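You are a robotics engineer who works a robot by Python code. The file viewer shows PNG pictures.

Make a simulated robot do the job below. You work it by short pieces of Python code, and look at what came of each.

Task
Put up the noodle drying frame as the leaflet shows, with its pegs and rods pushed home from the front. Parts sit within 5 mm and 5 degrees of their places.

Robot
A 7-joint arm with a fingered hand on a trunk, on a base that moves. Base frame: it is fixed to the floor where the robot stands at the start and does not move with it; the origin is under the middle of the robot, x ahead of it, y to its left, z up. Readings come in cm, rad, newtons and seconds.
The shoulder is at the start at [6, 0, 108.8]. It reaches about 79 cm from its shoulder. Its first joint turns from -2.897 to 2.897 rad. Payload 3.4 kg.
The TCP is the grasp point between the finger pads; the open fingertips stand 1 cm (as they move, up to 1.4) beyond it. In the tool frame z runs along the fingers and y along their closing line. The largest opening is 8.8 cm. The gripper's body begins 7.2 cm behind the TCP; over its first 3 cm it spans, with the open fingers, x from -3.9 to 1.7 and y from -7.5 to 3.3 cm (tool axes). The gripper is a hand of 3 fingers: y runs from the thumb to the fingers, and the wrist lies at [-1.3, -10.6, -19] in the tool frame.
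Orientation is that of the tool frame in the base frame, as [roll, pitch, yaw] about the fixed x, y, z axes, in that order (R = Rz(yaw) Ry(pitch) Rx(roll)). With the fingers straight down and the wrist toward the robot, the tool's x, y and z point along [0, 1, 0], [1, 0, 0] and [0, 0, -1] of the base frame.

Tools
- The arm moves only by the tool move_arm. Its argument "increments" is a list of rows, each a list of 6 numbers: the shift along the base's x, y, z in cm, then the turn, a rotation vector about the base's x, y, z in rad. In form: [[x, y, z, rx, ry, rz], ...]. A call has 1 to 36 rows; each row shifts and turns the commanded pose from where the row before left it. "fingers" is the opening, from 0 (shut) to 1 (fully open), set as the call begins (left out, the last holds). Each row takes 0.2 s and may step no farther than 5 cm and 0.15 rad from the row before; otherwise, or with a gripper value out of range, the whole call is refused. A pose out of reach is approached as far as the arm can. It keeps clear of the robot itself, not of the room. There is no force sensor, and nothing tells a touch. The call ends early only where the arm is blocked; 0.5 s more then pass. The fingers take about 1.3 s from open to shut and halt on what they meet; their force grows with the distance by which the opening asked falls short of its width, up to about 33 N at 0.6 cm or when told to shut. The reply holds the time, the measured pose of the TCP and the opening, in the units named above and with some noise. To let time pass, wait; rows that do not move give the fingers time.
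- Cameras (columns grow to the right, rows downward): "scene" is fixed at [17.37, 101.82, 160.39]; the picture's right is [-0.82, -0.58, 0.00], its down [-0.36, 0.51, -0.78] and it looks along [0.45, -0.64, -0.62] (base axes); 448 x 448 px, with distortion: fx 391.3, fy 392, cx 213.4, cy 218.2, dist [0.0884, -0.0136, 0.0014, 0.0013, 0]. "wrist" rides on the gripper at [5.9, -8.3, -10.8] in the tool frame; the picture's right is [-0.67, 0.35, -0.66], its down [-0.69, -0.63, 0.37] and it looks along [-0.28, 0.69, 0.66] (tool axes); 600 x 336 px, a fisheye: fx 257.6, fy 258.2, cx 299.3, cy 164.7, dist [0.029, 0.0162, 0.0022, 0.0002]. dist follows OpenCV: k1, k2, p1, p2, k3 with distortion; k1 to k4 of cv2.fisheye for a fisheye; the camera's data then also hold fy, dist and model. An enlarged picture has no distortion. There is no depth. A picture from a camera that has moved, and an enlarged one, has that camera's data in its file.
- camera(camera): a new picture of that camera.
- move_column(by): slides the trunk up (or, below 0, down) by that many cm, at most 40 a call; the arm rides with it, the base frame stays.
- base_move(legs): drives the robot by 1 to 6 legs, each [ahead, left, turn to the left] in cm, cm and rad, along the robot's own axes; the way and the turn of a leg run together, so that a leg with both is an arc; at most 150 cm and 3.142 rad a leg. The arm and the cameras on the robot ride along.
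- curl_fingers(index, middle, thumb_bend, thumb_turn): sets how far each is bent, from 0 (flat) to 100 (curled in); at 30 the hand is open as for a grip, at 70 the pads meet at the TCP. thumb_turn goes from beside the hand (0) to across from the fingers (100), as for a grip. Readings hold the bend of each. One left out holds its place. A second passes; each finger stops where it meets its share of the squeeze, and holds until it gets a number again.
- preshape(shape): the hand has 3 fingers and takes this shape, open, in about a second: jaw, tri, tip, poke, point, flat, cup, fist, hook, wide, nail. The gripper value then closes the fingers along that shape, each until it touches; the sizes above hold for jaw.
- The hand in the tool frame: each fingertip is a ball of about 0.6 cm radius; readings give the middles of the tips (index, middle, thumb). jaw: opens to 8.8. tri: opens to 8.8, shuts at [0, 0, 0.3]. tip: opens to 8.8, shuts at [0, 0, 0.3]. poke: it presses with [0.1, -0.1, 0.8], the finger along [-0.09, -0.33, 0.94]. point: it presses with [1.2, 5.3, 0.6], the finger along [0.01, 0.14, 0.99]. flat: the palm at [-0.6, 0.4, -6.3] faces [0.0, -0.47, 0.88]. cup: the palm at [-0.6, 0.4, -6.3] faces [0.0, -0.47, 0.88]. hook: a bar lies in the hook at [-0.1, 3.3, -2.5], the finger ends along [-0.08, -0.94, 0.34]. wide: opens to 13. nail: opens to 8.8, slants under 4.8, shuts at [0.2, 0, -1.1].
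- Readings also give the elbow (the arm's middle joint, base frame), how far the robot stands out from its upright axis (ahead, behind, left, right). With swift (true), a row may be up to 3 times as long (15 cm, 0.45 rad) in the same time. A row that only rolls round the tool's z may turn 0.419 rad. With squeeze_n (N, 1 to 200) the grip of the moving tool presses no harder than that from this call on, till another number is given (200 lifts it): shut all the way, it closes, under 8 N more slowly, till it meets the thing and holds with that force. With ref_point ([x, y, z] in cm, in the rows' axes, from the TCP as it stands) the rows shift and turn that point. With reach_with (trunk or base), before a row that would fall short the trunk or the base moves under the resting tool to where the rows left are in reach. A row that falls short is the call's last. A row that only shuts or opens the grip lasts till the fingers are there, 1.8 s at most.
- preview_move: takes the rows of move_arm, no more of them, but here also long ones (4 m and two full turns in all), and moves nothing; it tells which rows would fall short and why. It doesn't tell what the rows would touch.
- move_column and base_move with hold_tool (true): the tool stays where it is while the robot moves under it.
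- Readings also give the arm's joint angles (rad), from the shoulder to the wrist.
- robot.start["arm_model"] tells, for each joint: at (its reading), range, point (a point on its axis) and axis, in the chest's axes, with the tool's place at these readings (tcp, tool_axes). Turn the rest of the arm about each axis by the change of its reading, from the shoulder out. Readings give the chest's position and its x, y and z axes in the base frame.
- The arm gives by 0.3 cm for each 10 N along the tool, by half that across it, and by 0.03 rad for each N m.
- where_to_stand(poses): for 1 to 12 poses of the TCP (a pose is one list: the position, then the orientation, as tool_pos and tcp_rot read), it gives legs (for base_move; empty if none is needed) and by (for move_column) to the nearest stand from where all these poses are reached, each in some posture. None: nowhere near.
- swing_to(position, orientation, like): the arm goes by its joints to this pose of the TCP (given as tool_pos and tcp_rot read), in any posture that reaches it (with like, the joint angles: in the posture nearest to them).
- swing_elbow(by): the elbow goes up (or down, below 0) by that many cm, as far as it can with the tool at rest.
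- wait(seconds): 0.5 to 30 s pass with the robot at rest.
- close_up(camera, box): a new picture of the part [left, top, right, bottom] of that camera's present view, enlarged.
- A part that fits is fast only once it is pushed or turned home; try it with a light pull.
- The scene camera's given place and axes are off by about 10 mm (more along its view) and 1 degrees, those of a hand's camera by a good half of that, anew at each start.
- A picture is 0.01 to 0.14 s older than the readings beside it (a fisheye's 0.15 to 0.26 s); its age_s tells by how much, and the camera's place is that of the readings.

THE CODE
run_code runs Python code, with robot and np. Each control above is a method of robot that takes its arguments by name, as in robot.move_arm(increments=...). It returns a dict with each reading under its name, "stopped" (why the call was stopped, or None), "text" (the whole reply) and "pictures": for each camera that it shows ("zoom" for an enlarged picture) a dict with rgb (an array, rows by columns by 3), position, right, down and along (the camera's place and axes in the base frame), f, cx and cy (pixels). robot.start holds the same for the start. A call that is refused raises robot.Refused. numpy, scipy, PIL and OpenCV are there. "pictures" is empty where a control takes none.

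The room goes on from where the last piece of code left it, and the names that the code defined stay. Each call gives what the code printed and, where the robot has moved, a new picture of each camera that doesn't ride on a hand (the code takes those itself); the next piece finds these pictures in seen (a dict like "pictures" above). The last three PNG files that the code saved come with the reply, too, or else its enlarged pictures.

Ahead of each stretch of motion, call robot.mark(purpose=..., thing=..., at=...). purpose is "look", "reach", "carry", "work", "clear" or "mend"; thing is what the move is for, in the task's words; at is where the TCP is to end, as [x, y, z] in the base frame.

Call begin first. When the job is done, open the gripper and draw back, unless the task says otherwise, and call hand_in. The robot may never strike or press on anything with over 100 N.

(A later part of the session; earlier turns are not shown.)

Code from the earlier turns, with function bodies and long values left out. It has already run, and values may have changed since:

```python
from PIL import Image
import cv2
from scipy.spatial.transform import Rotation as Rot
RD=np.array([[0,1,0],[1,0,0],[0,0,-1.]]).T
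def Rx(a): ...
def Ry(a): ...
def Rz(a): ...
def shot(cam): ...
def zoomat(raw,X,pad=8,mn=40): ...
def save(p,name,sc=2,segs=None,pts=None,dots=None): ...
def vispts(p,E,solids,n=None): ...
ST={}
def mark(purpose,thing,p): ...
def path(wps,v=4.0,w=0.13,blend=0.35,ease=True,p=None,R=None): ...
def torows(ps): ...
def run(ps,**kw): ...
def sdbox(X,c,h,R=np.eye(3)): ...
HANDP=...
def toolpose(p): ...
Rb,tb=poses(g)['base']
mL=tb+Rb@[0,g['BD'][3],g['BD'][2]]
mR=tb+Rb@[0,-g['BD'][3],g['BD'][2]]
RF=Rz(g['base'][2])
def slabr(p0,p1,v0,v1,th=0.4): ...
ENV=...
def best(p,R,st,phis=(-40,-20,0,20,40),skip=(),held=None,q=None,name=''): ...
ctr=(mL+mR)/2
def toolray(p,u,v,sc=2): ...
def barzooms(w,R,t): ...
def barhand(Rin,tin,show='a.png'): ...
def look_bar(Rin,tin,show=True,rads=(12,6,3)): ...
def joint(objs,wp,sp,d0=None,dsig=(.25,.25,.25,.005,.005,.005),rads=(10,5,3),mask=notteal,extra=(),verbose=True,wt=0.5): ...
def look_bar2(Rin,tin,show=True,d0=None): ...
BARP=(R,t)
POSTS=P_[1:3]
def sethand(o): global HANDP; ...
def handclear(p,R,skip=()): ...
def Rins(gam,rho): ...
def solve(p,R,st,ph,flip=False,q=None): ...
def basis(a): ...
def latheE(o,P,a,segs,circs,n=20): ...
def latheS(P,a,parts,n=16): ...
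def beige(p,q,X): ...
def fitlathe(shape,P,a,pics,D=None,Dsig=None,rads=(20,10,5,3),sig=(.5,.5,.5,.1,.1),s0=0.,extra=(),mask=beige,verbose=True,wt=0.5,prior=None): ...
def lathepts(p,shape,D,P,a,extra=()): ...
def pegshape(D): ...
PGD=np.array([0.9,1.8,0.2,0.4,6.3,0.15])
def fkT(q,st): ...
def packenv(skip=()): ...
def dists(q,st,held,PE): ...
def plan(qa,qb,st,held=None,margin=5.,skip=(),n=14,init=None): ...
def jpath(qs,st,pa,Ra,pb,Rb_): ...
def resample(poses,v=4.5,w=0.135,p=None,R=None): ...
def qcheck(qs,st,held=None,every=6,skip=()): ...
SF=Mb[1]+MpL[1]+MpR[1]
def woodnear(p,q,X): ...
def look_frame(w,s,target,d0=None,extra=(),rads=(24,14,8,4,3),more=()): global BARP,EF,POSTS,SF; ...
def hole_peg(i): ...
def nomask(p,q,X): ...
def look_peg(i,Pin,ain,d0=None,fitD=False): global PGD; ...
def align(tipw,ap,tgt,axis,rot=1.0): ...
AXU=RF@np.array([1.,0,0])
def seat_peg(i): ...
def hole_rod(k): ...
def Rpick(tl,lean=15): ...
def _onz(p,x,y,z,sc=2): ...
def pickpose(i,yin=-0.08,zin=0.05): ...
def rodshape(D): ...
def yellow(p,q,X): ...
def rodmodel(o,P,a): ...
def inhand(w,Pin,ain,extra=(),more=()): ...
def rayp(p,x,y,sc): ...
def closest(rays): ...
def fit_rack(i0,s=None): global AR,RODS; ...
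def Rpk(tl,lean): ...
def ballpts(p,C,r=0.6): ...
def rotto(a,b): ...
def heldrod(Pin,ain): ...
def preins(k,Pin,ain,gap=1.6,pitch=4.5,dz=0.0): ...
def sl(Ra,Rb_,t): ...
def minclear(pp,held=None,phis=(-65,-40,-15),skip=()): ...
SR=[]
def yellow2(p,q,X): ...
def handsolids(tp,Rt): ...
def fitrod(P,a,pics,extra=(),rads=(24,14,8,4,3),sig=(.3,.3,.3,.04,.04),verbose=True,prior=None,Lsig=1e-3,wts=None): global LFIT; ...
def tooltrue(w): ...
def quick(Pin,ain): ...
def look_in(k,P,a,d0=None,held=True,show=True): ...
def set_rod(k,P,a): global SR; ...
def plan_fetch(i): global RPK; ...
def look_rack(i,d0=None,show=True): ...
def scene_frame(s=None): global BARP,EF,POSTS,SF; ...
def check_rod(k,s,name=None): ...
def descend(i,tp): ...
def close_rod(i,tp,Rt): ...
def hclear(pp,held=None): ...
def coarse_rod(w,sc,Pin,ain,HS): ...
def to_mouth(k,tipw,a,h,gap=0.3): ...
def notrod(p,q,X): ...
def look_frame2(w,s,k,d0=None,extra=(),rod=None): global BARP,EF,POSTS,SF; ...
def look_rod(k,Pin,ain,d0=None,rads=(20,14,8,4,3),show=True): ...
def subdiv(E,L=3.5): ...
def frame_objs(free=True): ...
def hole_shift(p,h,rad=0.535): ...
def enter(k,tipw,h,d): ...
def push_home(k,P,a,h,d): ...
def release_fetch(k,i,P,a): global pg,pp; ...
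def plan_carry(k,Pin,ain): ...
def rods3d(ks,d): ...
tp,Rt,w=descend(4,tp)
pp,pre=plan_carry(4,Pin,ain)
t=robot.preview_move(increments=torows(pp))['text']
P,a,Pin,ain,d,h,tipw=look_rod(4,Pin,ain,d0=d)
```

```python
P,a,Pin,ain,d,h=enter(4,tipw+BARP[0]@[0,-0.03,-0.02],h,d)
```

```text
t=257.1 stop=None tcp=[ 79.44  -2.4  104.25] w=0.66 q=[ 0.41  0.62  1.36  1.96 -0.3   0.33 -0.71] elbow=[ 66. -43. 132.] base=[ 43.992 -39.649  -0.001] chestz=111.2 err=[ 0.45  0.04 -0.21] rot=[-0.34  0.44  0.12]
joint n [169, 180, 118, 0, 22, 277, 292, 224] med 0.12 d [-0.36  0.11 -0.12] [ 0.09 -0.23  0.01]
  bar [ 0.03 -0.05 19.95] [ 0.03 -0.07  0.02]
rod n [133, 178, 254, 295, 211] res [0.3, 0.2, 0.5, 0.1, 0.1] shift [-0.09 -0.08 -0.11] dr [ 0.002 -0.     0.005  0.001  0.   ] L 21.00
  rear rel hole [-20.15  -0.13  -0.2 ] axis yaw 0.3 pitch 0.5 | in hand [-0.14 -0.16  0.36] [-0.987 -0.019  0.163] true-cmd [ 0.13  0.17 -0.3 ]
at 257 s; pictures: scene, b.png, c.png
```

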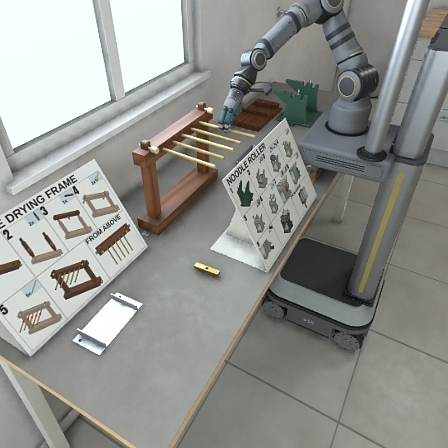

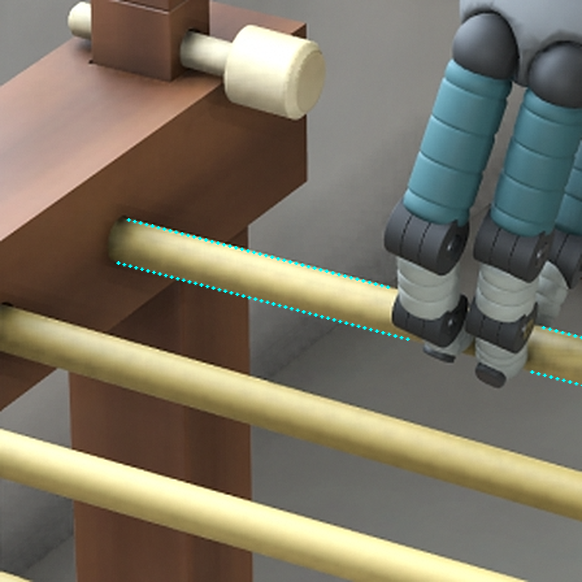

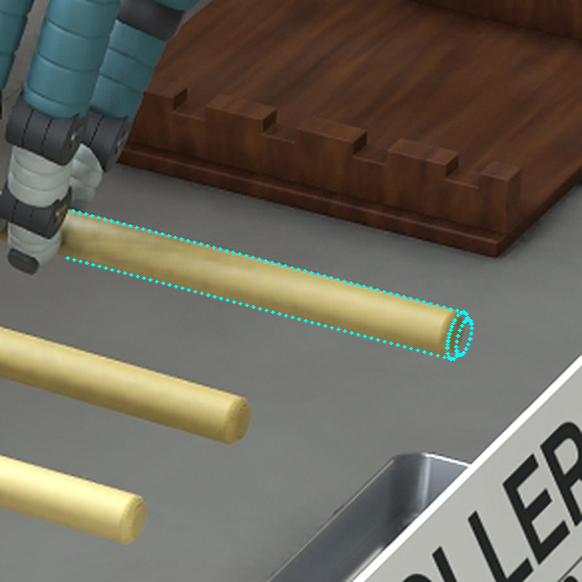

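```python
hclear([(ST['cp']+AXU*3.4,ST['cR'])])
P,a,Pin,ain,d,h=push_home(4,P,a,h,d)
```

```text
rod3:2.6
t=258.8 stop=None tcp=[ 82.44  -2.41 104.42] w=0.65 q=[ 0.37  0.7   1.31  1.86 -0.32  0.39 -0.76] elbow=[ 68. -43. 131.] base=[ 43.992 -39.649  -0.001] chestz=111.2 err=[ 0.14  0.03 -0.13] rot=[-0.12  0.04  0.27]
[[0.5, 0.83, 0.28], [-0.85, 0.82, 0.31], [0.06, -0.95, 0.21]]
joint n [140, 211, 146, 0, 42, 245, 293, 207] med 0.14 d [-0.27  0.18 -0.01] [ 0.06 -0.18  0.17]
  bar [ 0.5  -0.07 19.97] [0.   1.05 0.17]
rod n [114, 180, 113, 302, 199] res [0.4, 0.2, 0.1, 0.2, 0.1] shift [-0.12  0.02  0.04] dr [ 0.003 -0.003  0.002  0.004  0.004] L 21.00
  rear rel hole [-17.7    0.11  -0.36] axis yaw -0.4 pitch 1.2 | in hand [ 0.06 -0.14  0.35] [-0.984 -0.033  0.175] true-cmd [ 0.01  0.17 -0.2 ]
at 259 s; pictures: scene, b.png, c.png
```

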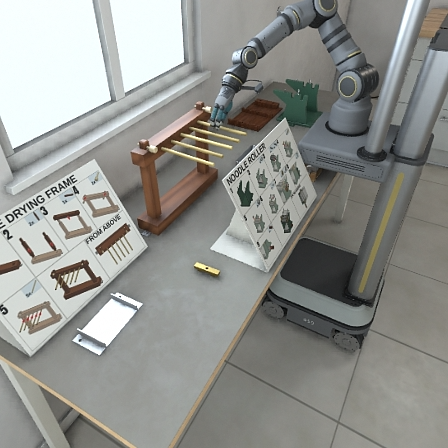

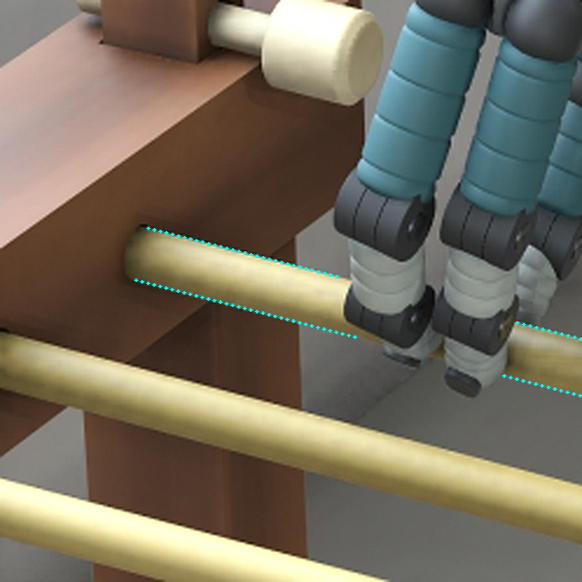

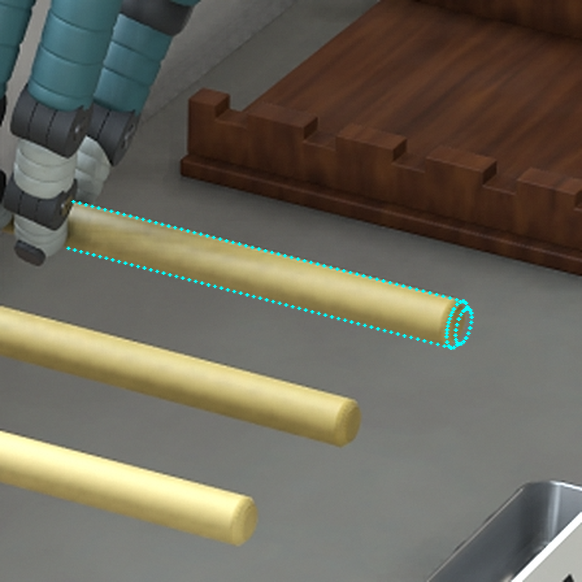

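```python
release_fetch(4,None,P,a)
R_=ST['cR'];up=ST['cp']-R_[:,2]*5+[-0.5,0,0];pe=np.array([76.,-17,117])
mark('clear','rod',pe)
if ST['r']['grip_width']>1.7:
    pp=path([(up,R_),(pe,R_)],v=4.0);sethand(8.8);hclear(pp[2:]);print(robot.preview_move(increments=torows(pp))['text'])
    run(pp[:2]);run(pp[2:]+[pp[-1]]*2,fingers=1.0,squeeze_n=200)
    w=shot('wrist');s=shot('scene');save(w,'a.png',1.6)
    b=zoomat(s,[mL+[0,8,-4],mR+[0,-8,28],hole_rod(0)-AXU*18,hole_rod(4)-AXU*18,mL+[0,6,28]],mn=40);save(b,'b.png',2)
```

```text
t=260.0 stop=None tcp=[ 82.17  -2.51 104.37] w=1.84 q=[ 0.38  0.69  1.31  1.87 -0.32  0.38 -0.75] elbow=[ 67. -43. 130.] base=[ 44.002 -39.65   -0.001] chestz=111.2 err=[ 0.22 -0.07 -0.19] rot=[-0.07 -0.08  0.06]
rod4:6.6 rod4:8.5 rod4:11.1 pegR:13.4 pegR:14.3
every row is in reach
fingertips at the last pose, as now bent (base frame): [[77.0, -8.0, 116.7], [78.3, -7.9, 117.0], [77.8, -11.0, 116.3]]
t=261.0 stop=None tcp=[ 80.77  -3.9  109.19] w=1.85 q=[ 0.56  0.61  1.51  1.89 -0.25  0.49 -0.75] elbow=[ 65. -45. 133.] base=[ 43.992 -39.649  -0.001] chestz=111.2 err=[ 0.35 -0.02 -0.35] rot=[-0.07 -0.08  0.06]
t=263.3 stop=None tcp=[ 76.22 -16.91 116.96] w=8.08 q=[ 1.36  0.81  2.2   2.11 -0.25  0.82 -0.76] elbow=[ 56. -56. 131.] base=[ 43.992 -39.649  -0.001] chestz=111.2 err=[ 0.22  0.09 -0.04] rot=[-0.07 -0.08  0.06]
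at 266 s; pictures: scene, a.png, b.png
```

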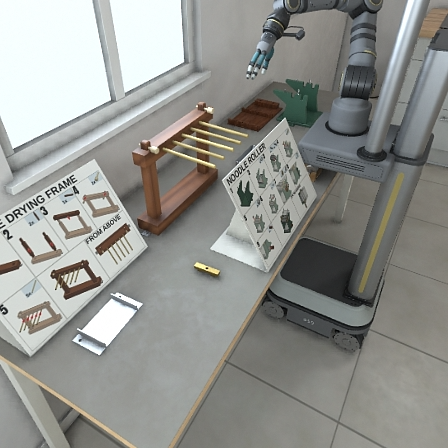

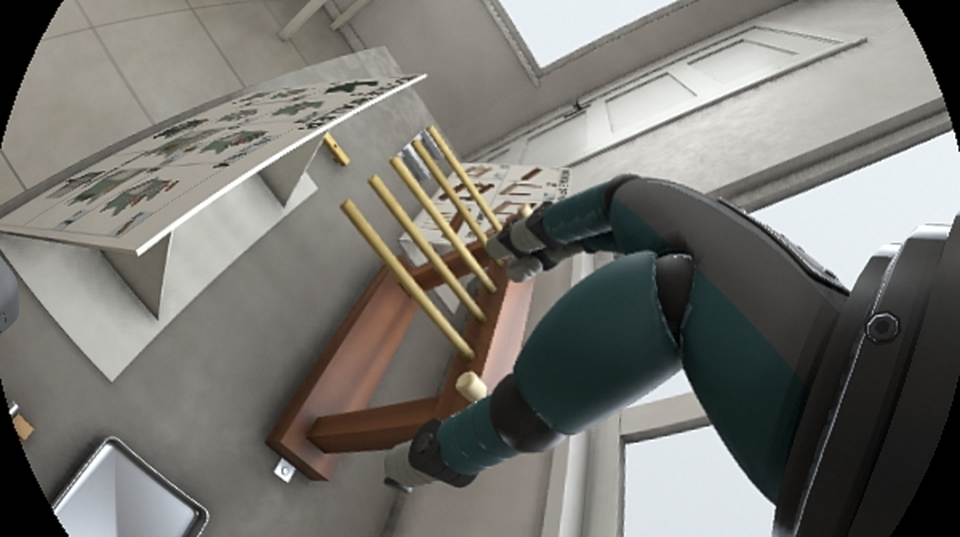

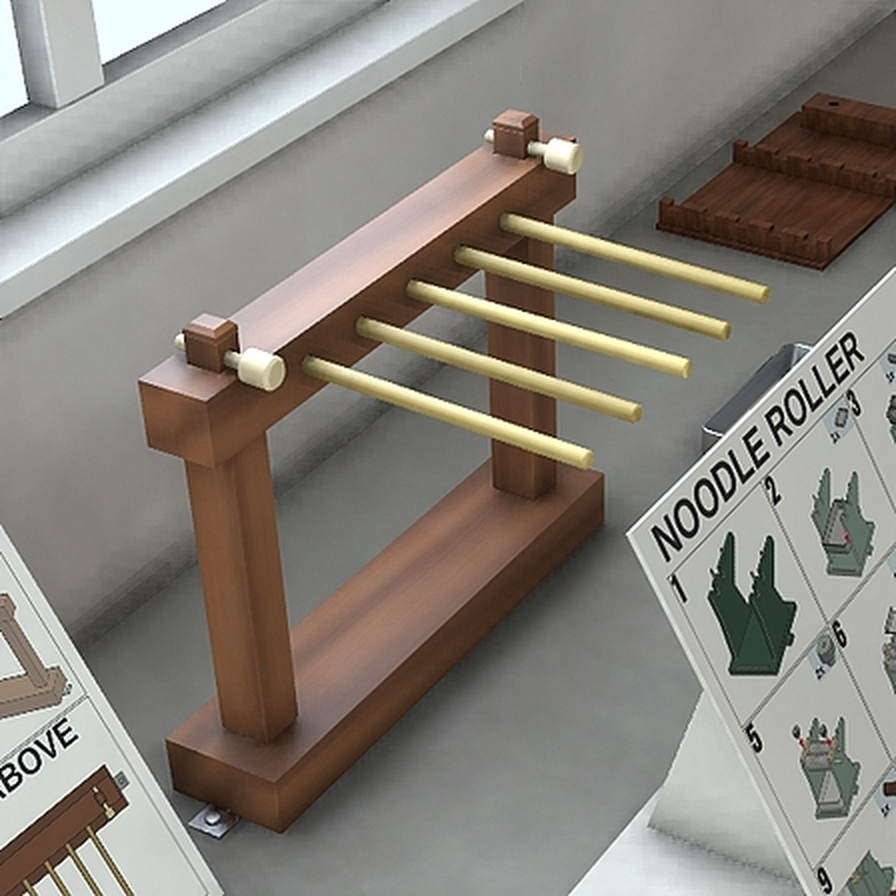

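```python
w=shot('wrist');s=shot('scene')
d,wp,sp=look_frame2(w,s,4,np.array([-0.2,0.2,-0.1,0,-0.002,0]),extra=SR)
for i,(R_,t_) in enumerate(POSTS): print('post',i,(Rb.T@(t_-(mL,mR)[i])).round(2),np.degrees(Rot.from_matrix(Rb.T@R_).as_rotvec()).round(2))
seat_peg(0);seat_peg(1)
rods3d([0,1,2,3,4],d)
s0=robot.start['pictures']['scene']['rgb'];s1=s['rgb']
df=np.abs(cv2.GaussianBlur(s0,(3,3),0).astype(int)-cv2.GaussianBlur(s1,(3,3),0).astype(int)).max(2)
im=np.hstack([s0,s1,np.repeat(np.clip(df*4,0,255).astype(np.uint8)[...,None],3,2)])
Image.fromarray(im).resize((im.shape[1]*3//2,im.shape[0]*3//2),Image.LANCZOS).save('a.png')
b=zoomat(s,[hole_peg(0),hole_peg(1),hole_peg(0)-AXU*3,hole_peg(1)-AXU*3],mn=40);save(b,'b.png',2)
```

```text
joint n [94, 205, 455, 245, 30, 38, 164, 256, 270, 289, 228] med 0.23 d [-0.25  0.28 -0.1 ] [ 0.1  -0.31  0.01]
  bar [-0.02 -0.03 19.97] [0.06 0.25 0.02]
post 0 [-0.04 -0.01  0.06] [-0.08 -0.17 -2.35]
post 1 [-0.01 -0.05  0.04] [-0.07 -0.07  0.98]
lathe n [167] med 0.13 shift [-0.1  -0.    0.02] tilt 1.6 sd [0.03 0.02 0.02]
head top rel bar face [-1.99 15.08  4.37]
lathe n [143] med 0.18 shift [-0.34  0.   -0.01] tilt 1.7 sd [0.03 0.02 0.02]
head top rel bar face [ -2.18 -14.99   4.34]
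  rod 0 rear rel hole [-17.64   0.39  -0.6 ] yaw -1.2 pitch 1.9
  rod 1 rear rel hole [-17.64   0.24  -0.59] yaw -0.7 pitch 1.8
  rod 2 rear rel hole [-17.65  -0.29  -0.6 ] yaw 1.0 pitch 1.9
  rod 3 rear rel hole [-17.62   0.03  -0.58] yaw -0.0 pitch 1.8
  rod 4 rear rel hole [-17.66  -0.04  -0.44] yaw 0.1 pitch 1.4
at 296 s; pictures: c.png, b.png
```

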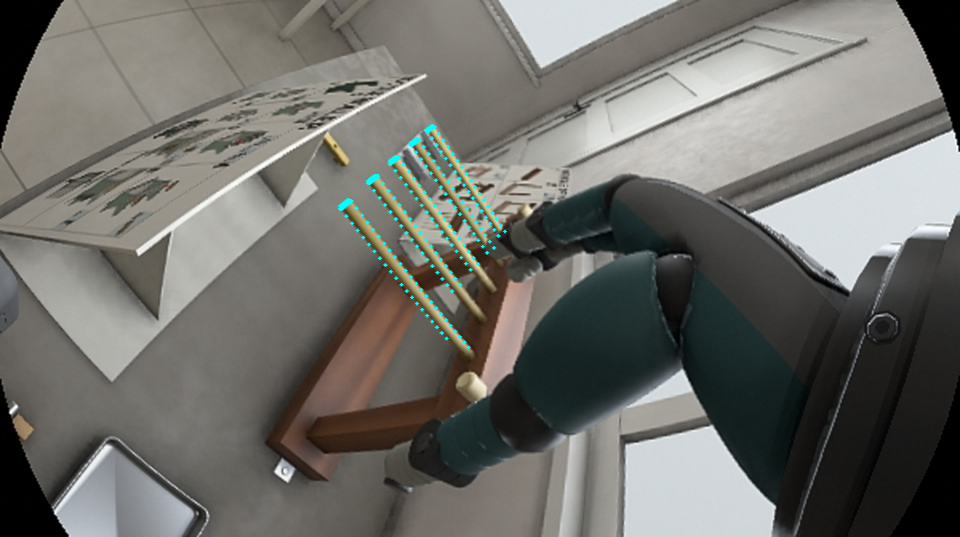

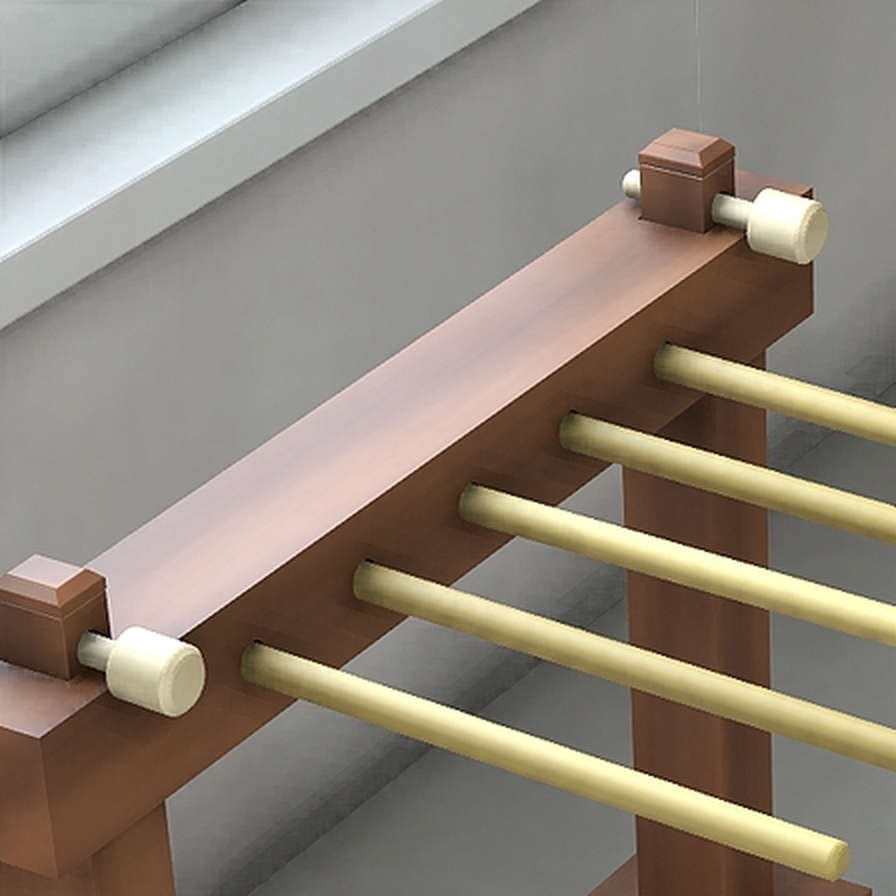

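```python
w=shot('wrist');s=shot('scene');print(w['age_s'])
d,wp,sp=look_frame2(w,s,4,d,extra=SR)
tp,Rt=toolpose(w);HS=handsolids(tp,Rt)
h=hole_peg(1);b=zoomat(s,[h+AXU*2,h-AXU*3],mn=24);wz=zoomat(w,[h-AXU*2.2],mn=40);wz['d']=d
P0=h-AXU*3.2
Pp,ap=fitlathe(pegshape,P0,AXU,[b,wz],PGD,extra=SF,sig=(.5,.05,.05,.03,.03),s0=3.5,mask=beige,rads=(14,10,6,3))
print('right head top rel bar face',(BARP[0].T@(Pp-BARP[1])+[2.2,0,0]).round(2),BARP[0].T@ap)
S_=SF+latheS(Pp,ap,pegshape(PGD)[2])
save(b,'a.png',1.8,pts=np.r_[vispts(b,EF,S_),lathepts(b,pegshape,PGD,Pp,ap,SF)]);save(wz,'b.png',1.3,pts=np.r_[vispts(wz,EF,S_),lathepts(wz,pegshape,PGD,Pp,ap,SF)])
seat_peg(0)
```

```text
0.255
joint n [42, 192, 448, 241, 13, 4, 139, 248, 272, 288, 225] med 0.22 d [-0.25  0.32 -0.07] [ 0.07 -0.3   0.01]
  bar [-0.03 -0.01 19.98] [0.06 0.06 0.02]
lathe n [143, 187] med 0.20 shift [-0.08  0.03  0.01] tilt 2.1 sd [0.01 0.02 0.02]
right head top rel bar face [ -2.19 -14.98   4.35] [0.999 0.01  0.037]
lathe n [167] med 0.13 shift [-0.09 -0.    0.02] tilt 1.6 sd [0.03 0.02 0.02]
head top rel bar face [-1.99 15.08  4.38]
at 309 s; pictures: a.png, b.png, c.png
```

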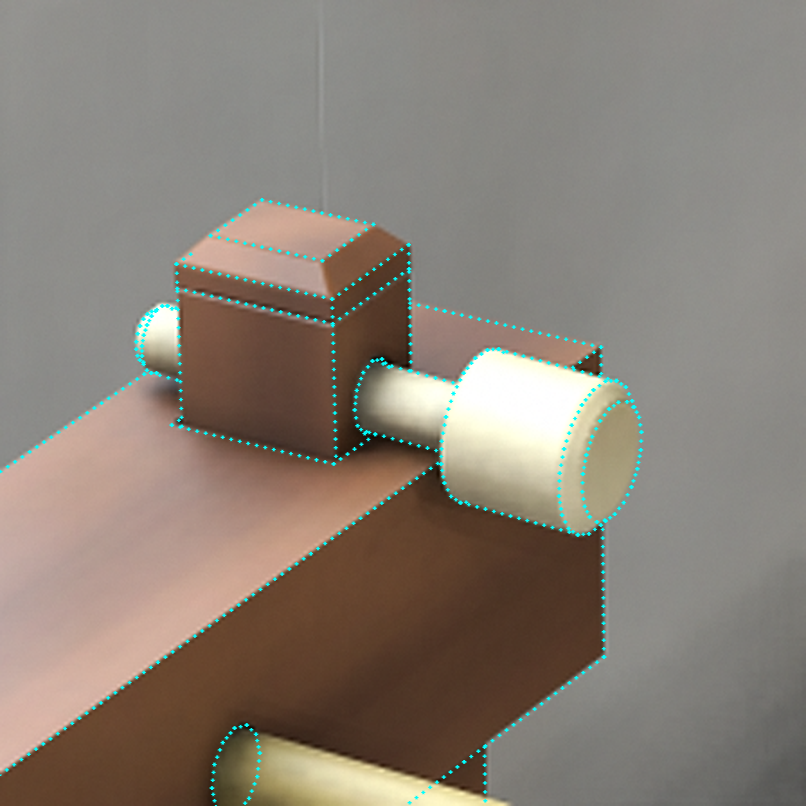

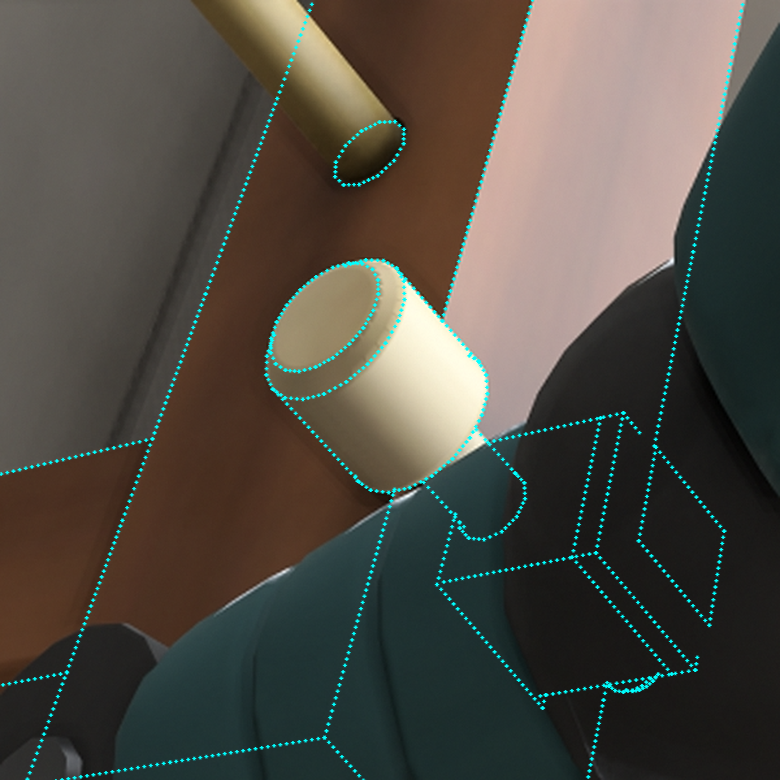

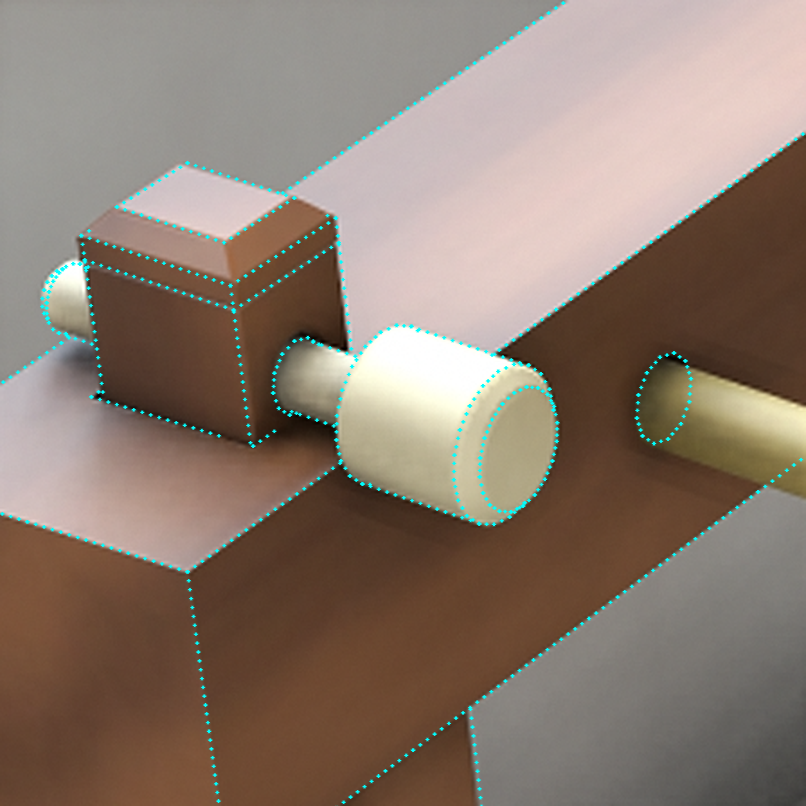

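```python
RK=RF@Rx(18)@Ry(-30)@Rz(90)@RD;sethand(0.6)
MID=np.array([-0.9,0.88,0.3])
def headtop(i,out): return BARP[1]+BARP[0]@[-2.2-out,(15.05,-14.98)[i],4.36]
def pokepose(i,out,gap): return headtop(i,out)-AXU*(0.6+gap)-RK@MID
ENV['pegR']=(headtop(1,1.1),[1.1,0.9,0.9],RF);ENV['pegL']=(headtop(0,1.0),[1.0,0.9,0.9],RF)
pR=pokepose(1,2.19,0.8);pL=pokepose(0,1.99,0.8)
pp=path([(pR+[-2.5,-1.5,2.5],RK),(pR,RK)],v=3.5,w=0.12);pp+=[pp[-1]]*2;print(len(pp),pR,pL)
p2=path([(pR+[-1.5,0,3.5],RK),(pL+[-1.5,-1,3.5],RK),(pL,RK),(pL+AXU*1.3,RK)],p=pR,R=RK,v=4.5)
print(robot.preview_move(increments=torows(pp+p2))['text'])
hclear(pp);hclear(p2);hclear([(pR+AXU*1.3,RK)])
for p_ in(pR+AXU*1.3,pL+AXU*1.3):
    X=HANDP[:,:3]@RK.T+p_
    print([(k_,(sdbox(X,*ENV[k_])-HANDP[:,3]).round(1)[:9],(sdbox(X,*ENV[k_])-HANDP[:,3]).min().round(1)) for k_ in('topbar','pegR' if p_[1]<0 else 'pegL','rod0','rod1','rod4')])
```

```text
8 [ 84.474  -8.127 105.85 ] [ 85.136  21.897 105.88 ]
every row is in reach
fingertips at the last pose, as now bent (base frame): [[83.5, 35.0, 106.8], [84.8, 35.0, 107.3], [84.7, 25.5, 104.1]]
pegR:13.5 pegR:10.3 pegR:7.1 pegR:4.2 pegR:1.5 pegR:0.7 pegR:0.7 pegR:0.7
pegR:2.0 pegR:3.4 rod4:3.6 rod3:3.6 rod2:3.7 rod1:3.8 rod0:4.0 pegL:3.2 pegL:0.8 pegL:-0.6
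pegR:-0.6
[('topbar', array([2.9, 1.7, 2.4, 4. , 3. , 3.4, 5.8, 5. , 5.8]), np.float64(1.7)), ('pegR', array([ 0.7, -0.6,  0.4,  1.6,  0.5,  1.8,  3.3,  2.8,  4.9]), np.float64(-0.6)), ('rod0', array([23.6, 23.8, 25.4, 23.2, 23.6, 26.5, 22.6, 23.2, 28.9]), np.float64(22.6)), ('rod1', array([18.6, 18.9, 20.4, 18.3, 18.7, 21.5, 17.7, 18.4, 24. ]), np.float64(17.7)), ('rod4', array([3.7, 4.2, 5.4, 4. , 4.8, 6.8, 4.8, 5.9, 9.6]), np.float64(3.7))]
[('topbar', array([2.7, 1.5, 2.2, 3.9, 2.8, 3.2, 5.7, 4.9, 5.4]), np.float64(1.5)), ('pegL', array([ 0.7, -0.6,  0.4,  1.6,  0.5,  1.8,  3.3,  2.8,  4.9]), np.float64(-0.6)), ('rod0', array([4.3, 4.3, 2.5, 5.1, 5.4, 2.1, 6.9, 7.3, 3.5]), np.float64(2.1)), ('rod1', array([ 9.2,  9.1,  7.4,  9.8,  9.8,  6.3, 11.2, 11.3,  5. ]), np.float64(3.1)), ('rod4', array([24.2, 24. , 22.4, 24.5, 24.3, 21. , 25.6, 25.4, 18.4]), np.float64(11.7))]
at 312 s; pictures: scene
```

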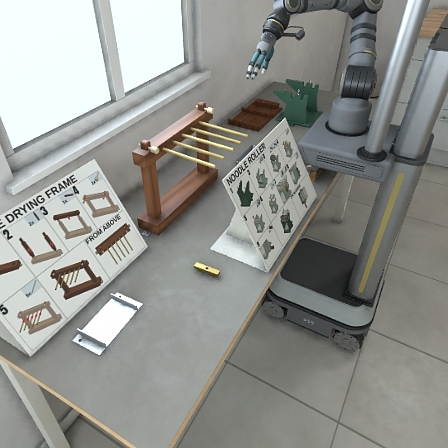

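```python
def look_poke(i,out,d0):
    w=shot('wrist');s=shot('scene');d,wp,sp=look_frame2(w,s,(0,4)[i],d0,extra=SR)
    tp,Rt=toolpose(w);HS=handsolids(tp,Rt);h=hole_peg(i);b=zoomat(s,[h+AXU*2,h-AXU*5],mn=28)
    Pp,ap=fitlathe(pegshape,headtop(i,out),BARP[0]@[1,0,0.03],[b],PGD,extra=SF+HS,sig=(.3,.02,.04,.02,.02),s0=3.5,mask=None,rads=(10,6,3),verbose=False)
    C=tp+np.array(ST['r']['fingertips'])@Rt.T;Rh=BARP[0]
    print('  head top rel bar face',(Rh.T@(Pp-BARP[1])+[2.2,0,0]).round(2),'middle ball rel head',(Rh.T@(C[1]-Pp)).round(2),ST['r']['fingertips'])
    wz=zoomat(w,[Pp,C[1]],pad=20,mn=70);wz['d']=d
    for p,n,sc in((b,'a.png',1.7),(wz,'b.png',1.2)): save(p,n,sc,pts=np.r_[ballpts(p,C[1:2]),lathepts(p,pegshape,PGD,Pp,ap,SF)])
    return Pp,C[1],d
mark('mend','peg',pR+AXU*1.3)
run(pp,fingers=0.06)
Pp,Cm,d=look_poke(1,2.19,d)
```

```text
t=314.4 stop=None tcp=[ 84.83  -7.89 105.72] w=0.37 q=[ 0.78  0.55  1.5   2.22 -0.4  -0.08 -0.82] elbow=[ 62. -47. 133.] base=[ 43.992 -39.649  -0.001] chestz=111.2 err=[ 0.36  0.24 -0.13] rot=[-0.05  0.1  -0.05]
joint n [91, 131, 473, 360, 233, 166, 154, 288, 272, 288, 227] med 0.27 d [-0.36  0.28 -0.09] [-0.01 -0.25 -0.02]
  bar [-0.04 -0.05 20.  ] [ 0.02 -0.13 -0.04]
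  head top rel bar face [ -2.11 -14.99   4.29] middle ball rel head [-1.2   0.39 -0.05] [[0.43, 0.73, 0.31], [-0.92, 0.84, 0.33], [0.04, -0.64, 0.22]]
at 314 s; pictures: scene, a.png, b.png
```

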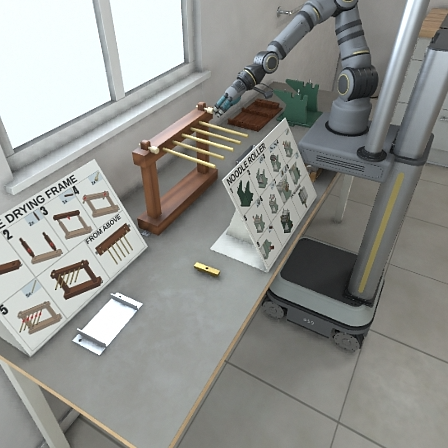

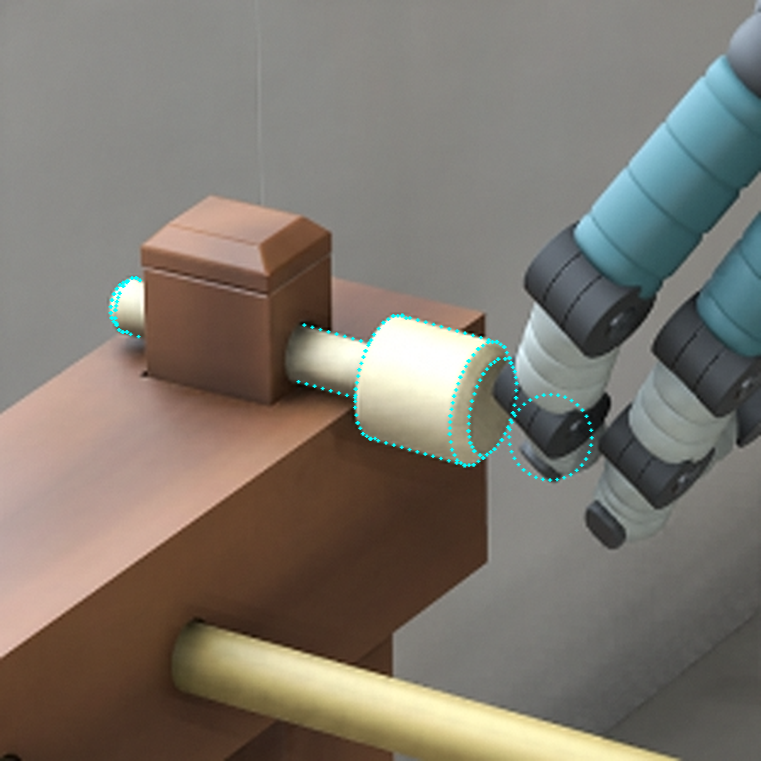

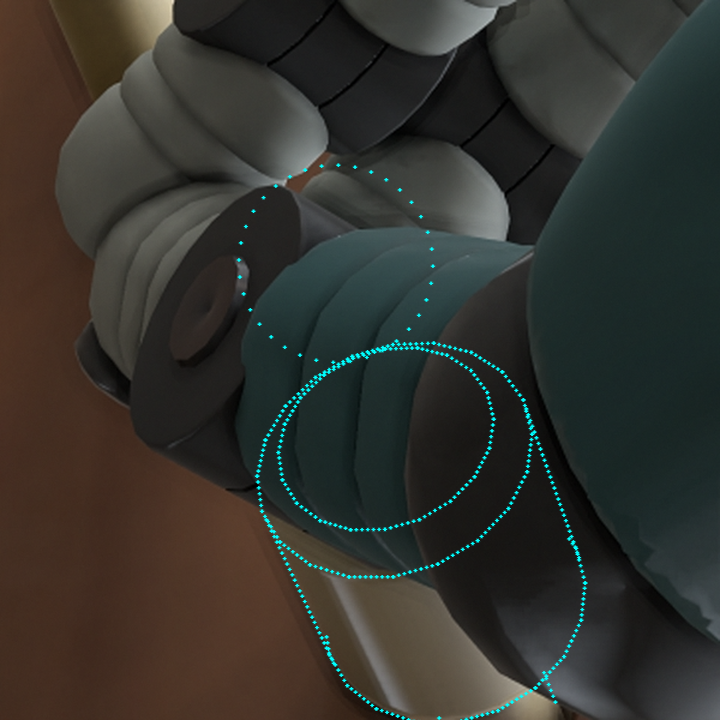

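```python
xa=BARP[0][:,0];pa=ST['cp']+BARP[0]@[0,-0.35,0.05]
run([(pa+xa*t,RK) for t in(0.25,0.6,0.9,1.15,1.15,1.15)])
Pp,Cm,d=look_poke(1,1.85,d)
```

```text
t=315.6 stop=None tcp=[ 85.95  -8.14 105.77] w=0.34 q=[ 0.77  0.58  1.48  2.18 -0.42 -0.06 -0.83] elbow=[ 63. -48. 133.] base=[ 43.992 -39.649  -0.001] chestz=111.2 err=[ 0.33  0.36 -0.13] rot=[-0.05  0.1  -0.05]
joint n [93, 135, 454, 347, 216, 87, 140, 275, 261, 289, 223] med 0.28 d [-0.29  0.27  0.  ] [-0.03 -0.2  -0.01]
  bar [-0.02 -0.04 20.02] [-0.02 -0.11  0.  ]
  head top rel bar face [ -1.78 -14.99   4.3 ] middle ball rel head [-0.64  0.12  0.  ] [[0.52, 0.75, 0.25], [-0.89, 0.89, 0.29], [0.02, -0.85, 0.22]]
at 316 s; pictures: scene, a.png, b.png
```

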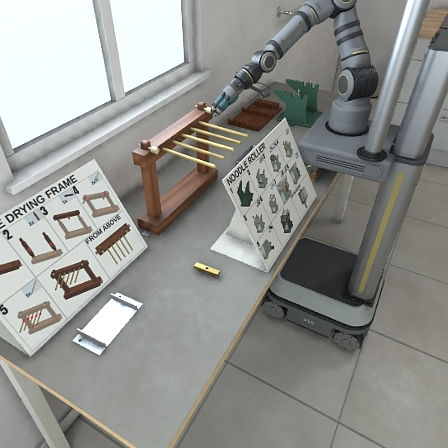

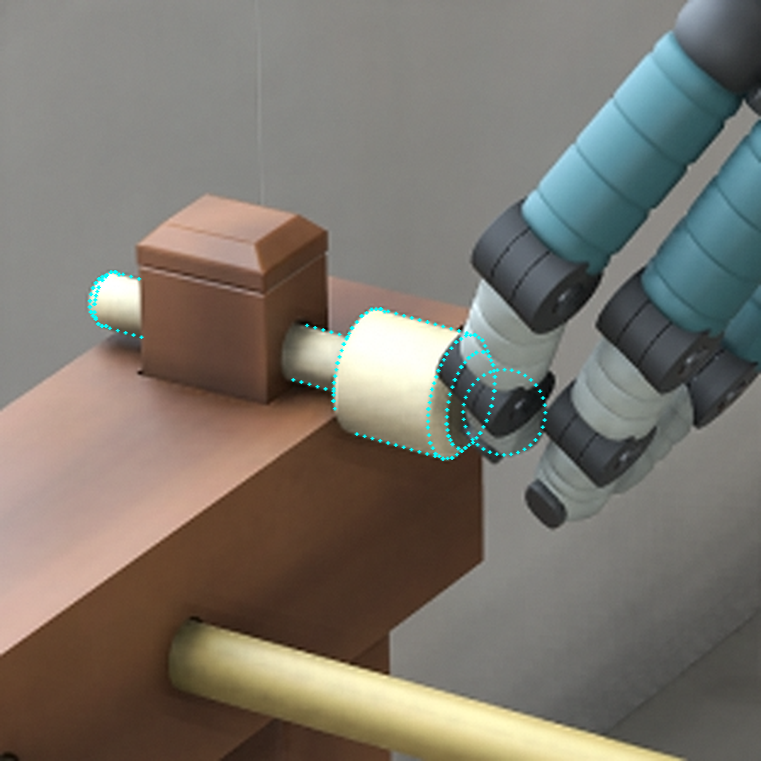

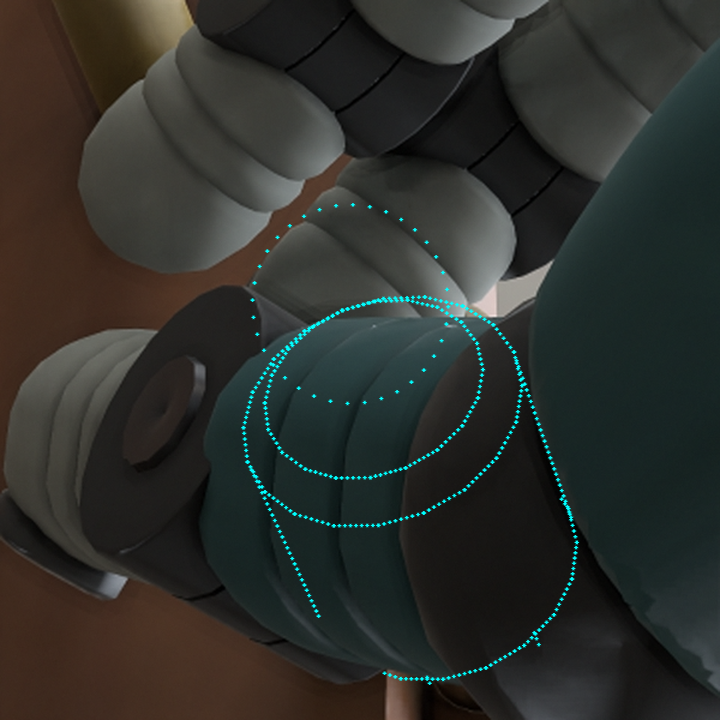

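```python
pL=pokepose(0,1.99,0.8)-[0.2,0.35,-0.1];pc=ST['cp']
pp=path([(pc-xa*1.2,RK),(pc+[-2.4,1,3.8],RK),(pL+[-1.5,-2,3.8],RK),(pL+[-0.6,0,0.6],RK),(pL,RK)],v=4.5);pp=[(pc-xa*0.5,RK)]+pp+[pp[-1]]*2
ENV['pegR']=(headtop(1,0.9),[0.9,0.9,0.9],RF)
t=robot.preview_move(increments=torows(pp))['text'];print(len(pp),t);hclear(pp)
if t.startswith('every row'):
    mark('mend','peg',pL+AXU*1.1)
    run(pp);Pp,Cm,d=look_poke(0,1.99,d)
```

```text
13 every row is in reach
fingertips at the last pose, as now bent (base frame): [[82.4, 30.6, 105.6], [83.6, 30.6, 106.3], [83.0, 29.0, 105.3]]
pegR:0.5 pegR:1.5 pegR:3.6 rod4:4.0 rod3:4.1 rod2:4.3 rod2:4.2 rod1:4.1 rod0:4.0 pegL:1.7 pegL:0.9 pegL:0.9 pegL:0.9
t=319.2 stop=None tcp=[ 85.42  21.45 105.9 ] w=0.34 q=[-0.96  0.89  0.16  0.99 -0.2   0.19 -0.49] elbow=[ 63. -21. 125.] base=[ 43.992 -39.649  -0.001] chestz=111.2 err=[ 0.49 -0.08 -0.08] rot=[-0.08 -0.07 -0.17]
joint n [57, 216, 363, 83, 205, 157, 257, 50] med 0.26 d [-0.2   0.15 -0.04] [ 0.06 -0.19  0.38]
  bar [-0.01 -0.03 20.01] [-0.03 -0.13  0.01]
  head top rel bar face [-1.96 15.07  4.36] middle ball rel head [-1.46 -0.3  -0.1 ] [[0.52, 0.75, 0.25], [-0.89, 0.89, 0.29], [0.02, -0.85, 0.22]]
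at 319 s; pictures: scene, a.png, b.png
```

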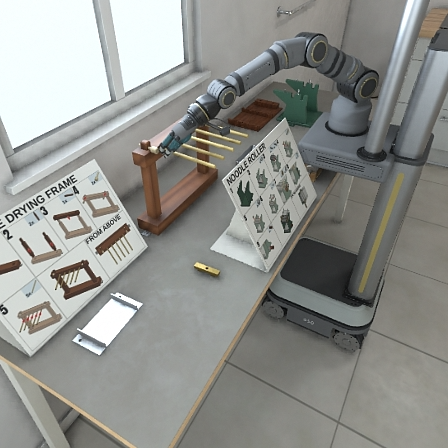

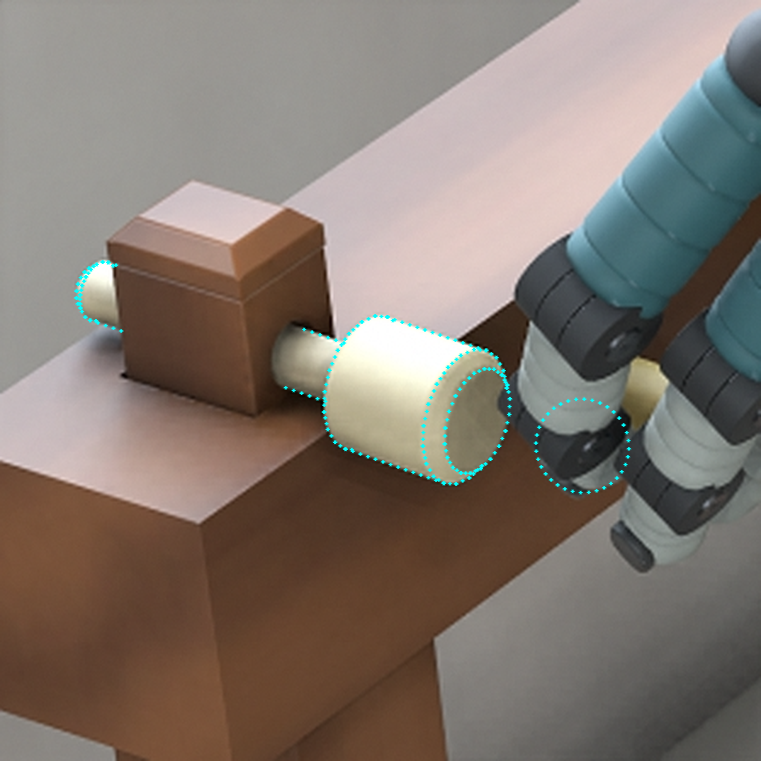

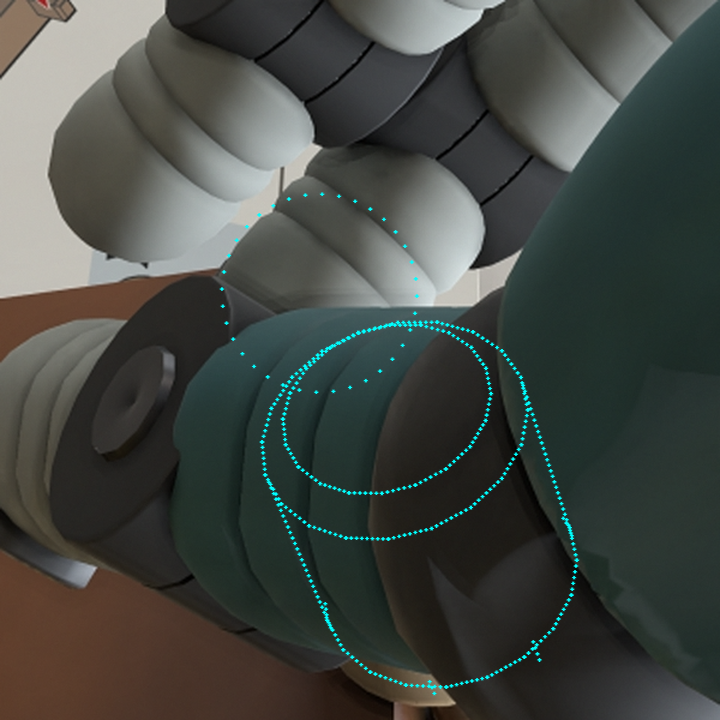

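```python
xa=BARP[0][:,0];pa=ST['cp']+BARP[0]@[0,0.3,0.1]
run([(pa+xa*t,RK) for t in(0.3,0.65,0.92,1.12,1.12,1.12)])
Pp,Cm,d=look_poke(0,1.82,d)
```

```text
t=320.5 stop=None tcp=[ 86.49  21.89 105.94] w=0.34 q=[-0.94  0.95  0.2   0.89 -0.2   0.24 -0.53] elbow=[ 63. -21. 124.] base=[ 43.992 -39.649  -0.001] chestz=111.2 err=[ 0.43  0.08 -0.14] rot=[-0.06  0.04 -0.17]
joint n [75, 226, 381, 86, 199, 134, 245, 57] med 0.28 d [-0.28  0.19  0.05] [-0.07 -0.14  0.16]
  bar [ 0.06 -0.04 20.03] [-0.02 -0.11 -0.15]
  head top rel bar face [-1.83 15.07  4.36] middle ball rel head [-0.58  0.09  0.07] [[0.52, 0.75, 0.25], [-0.89, 0.89, 0.29], [0.02, -0.85, 0.22]]
at 321 s; pictures: scene, a.png, b.png
```

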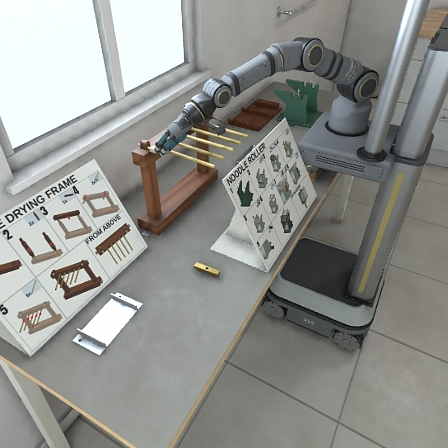

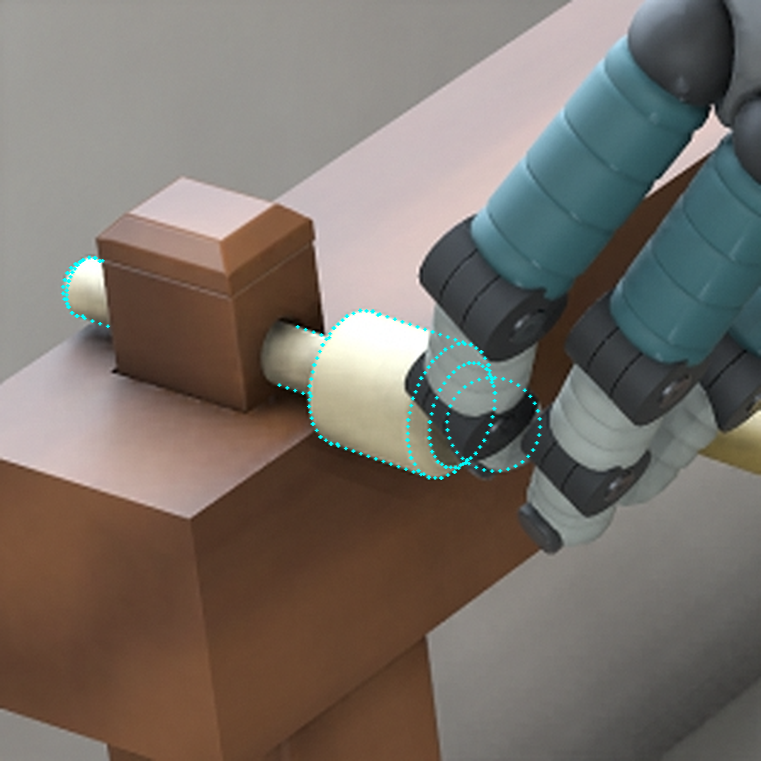

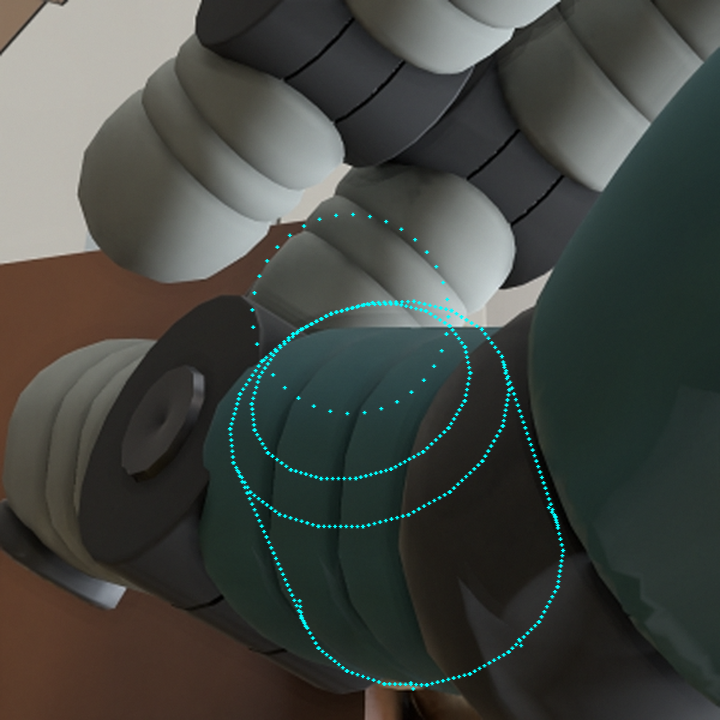

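```python
pc=ST['cp'];pe=np.array([77.,3,120])
pp=[(pc-xa*0.4,RK)]+path([(pc-xa*1.4,RK),(pc+[-3.5,-2,6],RK),(pe,RK)],v=4.2)
t=robot.preview_move(increments=torows(pp))['text'];print(len(pp),t);sethand(0.6);hclear(pp);sethand(8.8);hclear(pp[4:])
if t.startswith('every row'):
    mark('clear','peg',pe)
    run(pp[:4]);run(pp[4:]+[pp[-1]]*2,fingers=1.0)
    w=shot('wrist');s=shot('scene')
    d,wp,sp=look_frame2(w,s,1,d,extra=SR)
    seat_peg(0);seat_peg(1)
    for k in range(5): check_rod(k,s)
    s0=robot.start['pictures']['scene']['rgb'];s1=s['rgb']
    im=np.hstack([s0,s1]);Image.fromarray(im).resize((im.shape[1]*7//4,im.shape[0]*7//4),Image.LANCZOS).save('a.png')
    b=zoomat(s,[mL+[0,8,-4],mR+[0,-8,28],hole_rod(0)-AXU*18,hole_rod(4)-AXU*18,mL+[0,6,28]],mn=40);save(b,'b.png',2);save(w,'c.png',1.5)
```

```text
9 every row is in reach
fingertips at the last pose, as now bent (base frame): [[76.3, 11.4, 119.6], [77.5, 11.4, 120.3], [76.9, 9.8, 119.3]]
pegL:0.2 pegL:1.5 pegL:4.3 rod0:7.2 rod1:8.8 rod1:10.6 rod2:12.1 rod3:13.7 rod3:14.3
rod2:7.7 rod2:9.2 rod3:10.8 rod4:12.5 rod4:13.0
t=321.9 stop=None tcp=[ 82.25  17.97 112.71] w=0.34 q=[-0.96  0.61  0.15  1.23 -0.19  0.22 -0.46] elbow=[ 60. -25. 131.] base=[ 43.992 -39.649  -0.001] chestz=111.2 err=[ 0.29 -0.04 -0.22] rot=[0.05 0.08 0.  ]
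t=323.5 stop=None tcp=[ 77.2    3.37 120.03] w=8.20 q=[-0.41 -0.04  0.55  1.86  0.47  0.27 -1.06] elbow=[ 51. -37. 137.] base=[ 43.992 -39.649  -0.001] chestz=111.2 err=[0.2  0.37 0.03] rot=[ 0.03 -0.03 -0.11]
joint n [249, 434, 265, 292, 256, 243, 254, 126, 290, 230] med 0.18 d [-0.32  0.1  -0.07] [ 0.06 -0.24  0.21]
  bar [-0.02 -0.   20.01] [ 0.   -0.2   0.04]
lathe n [167] med 0.14 shift [-0.02 -0.    0.01] tilt 1.8 sd [0.03 0.02 0.02]
head top rel bar face [-1.87 15.08  4.37]
lathe n [143] med 0.16 shift [-0.03  0.   -0.  ] tilt 1.6 sd [0.03 0.02 0.02]
head top rel bar face [ -1.84 -15.04   4.32]
  rod 0 rear rel hole [-17.39   0.01  -0.76] pitch 2.5
  rod 1 rear rel hole [-17.44   0.01  -0.62] pitch 2.0
  rod 2 rear rel hole [-17.77   0.    -0.3 ] pitch 1.0
  rod 3 rear rel hole [-17.55   0.01  -0.48] pitch 1.6
  rod 4 rear rel hole [-17.64  -0.    -0.3 ] pitch 1.0
at 346 s; pictures: scene, a.png, b.png, c.png
```

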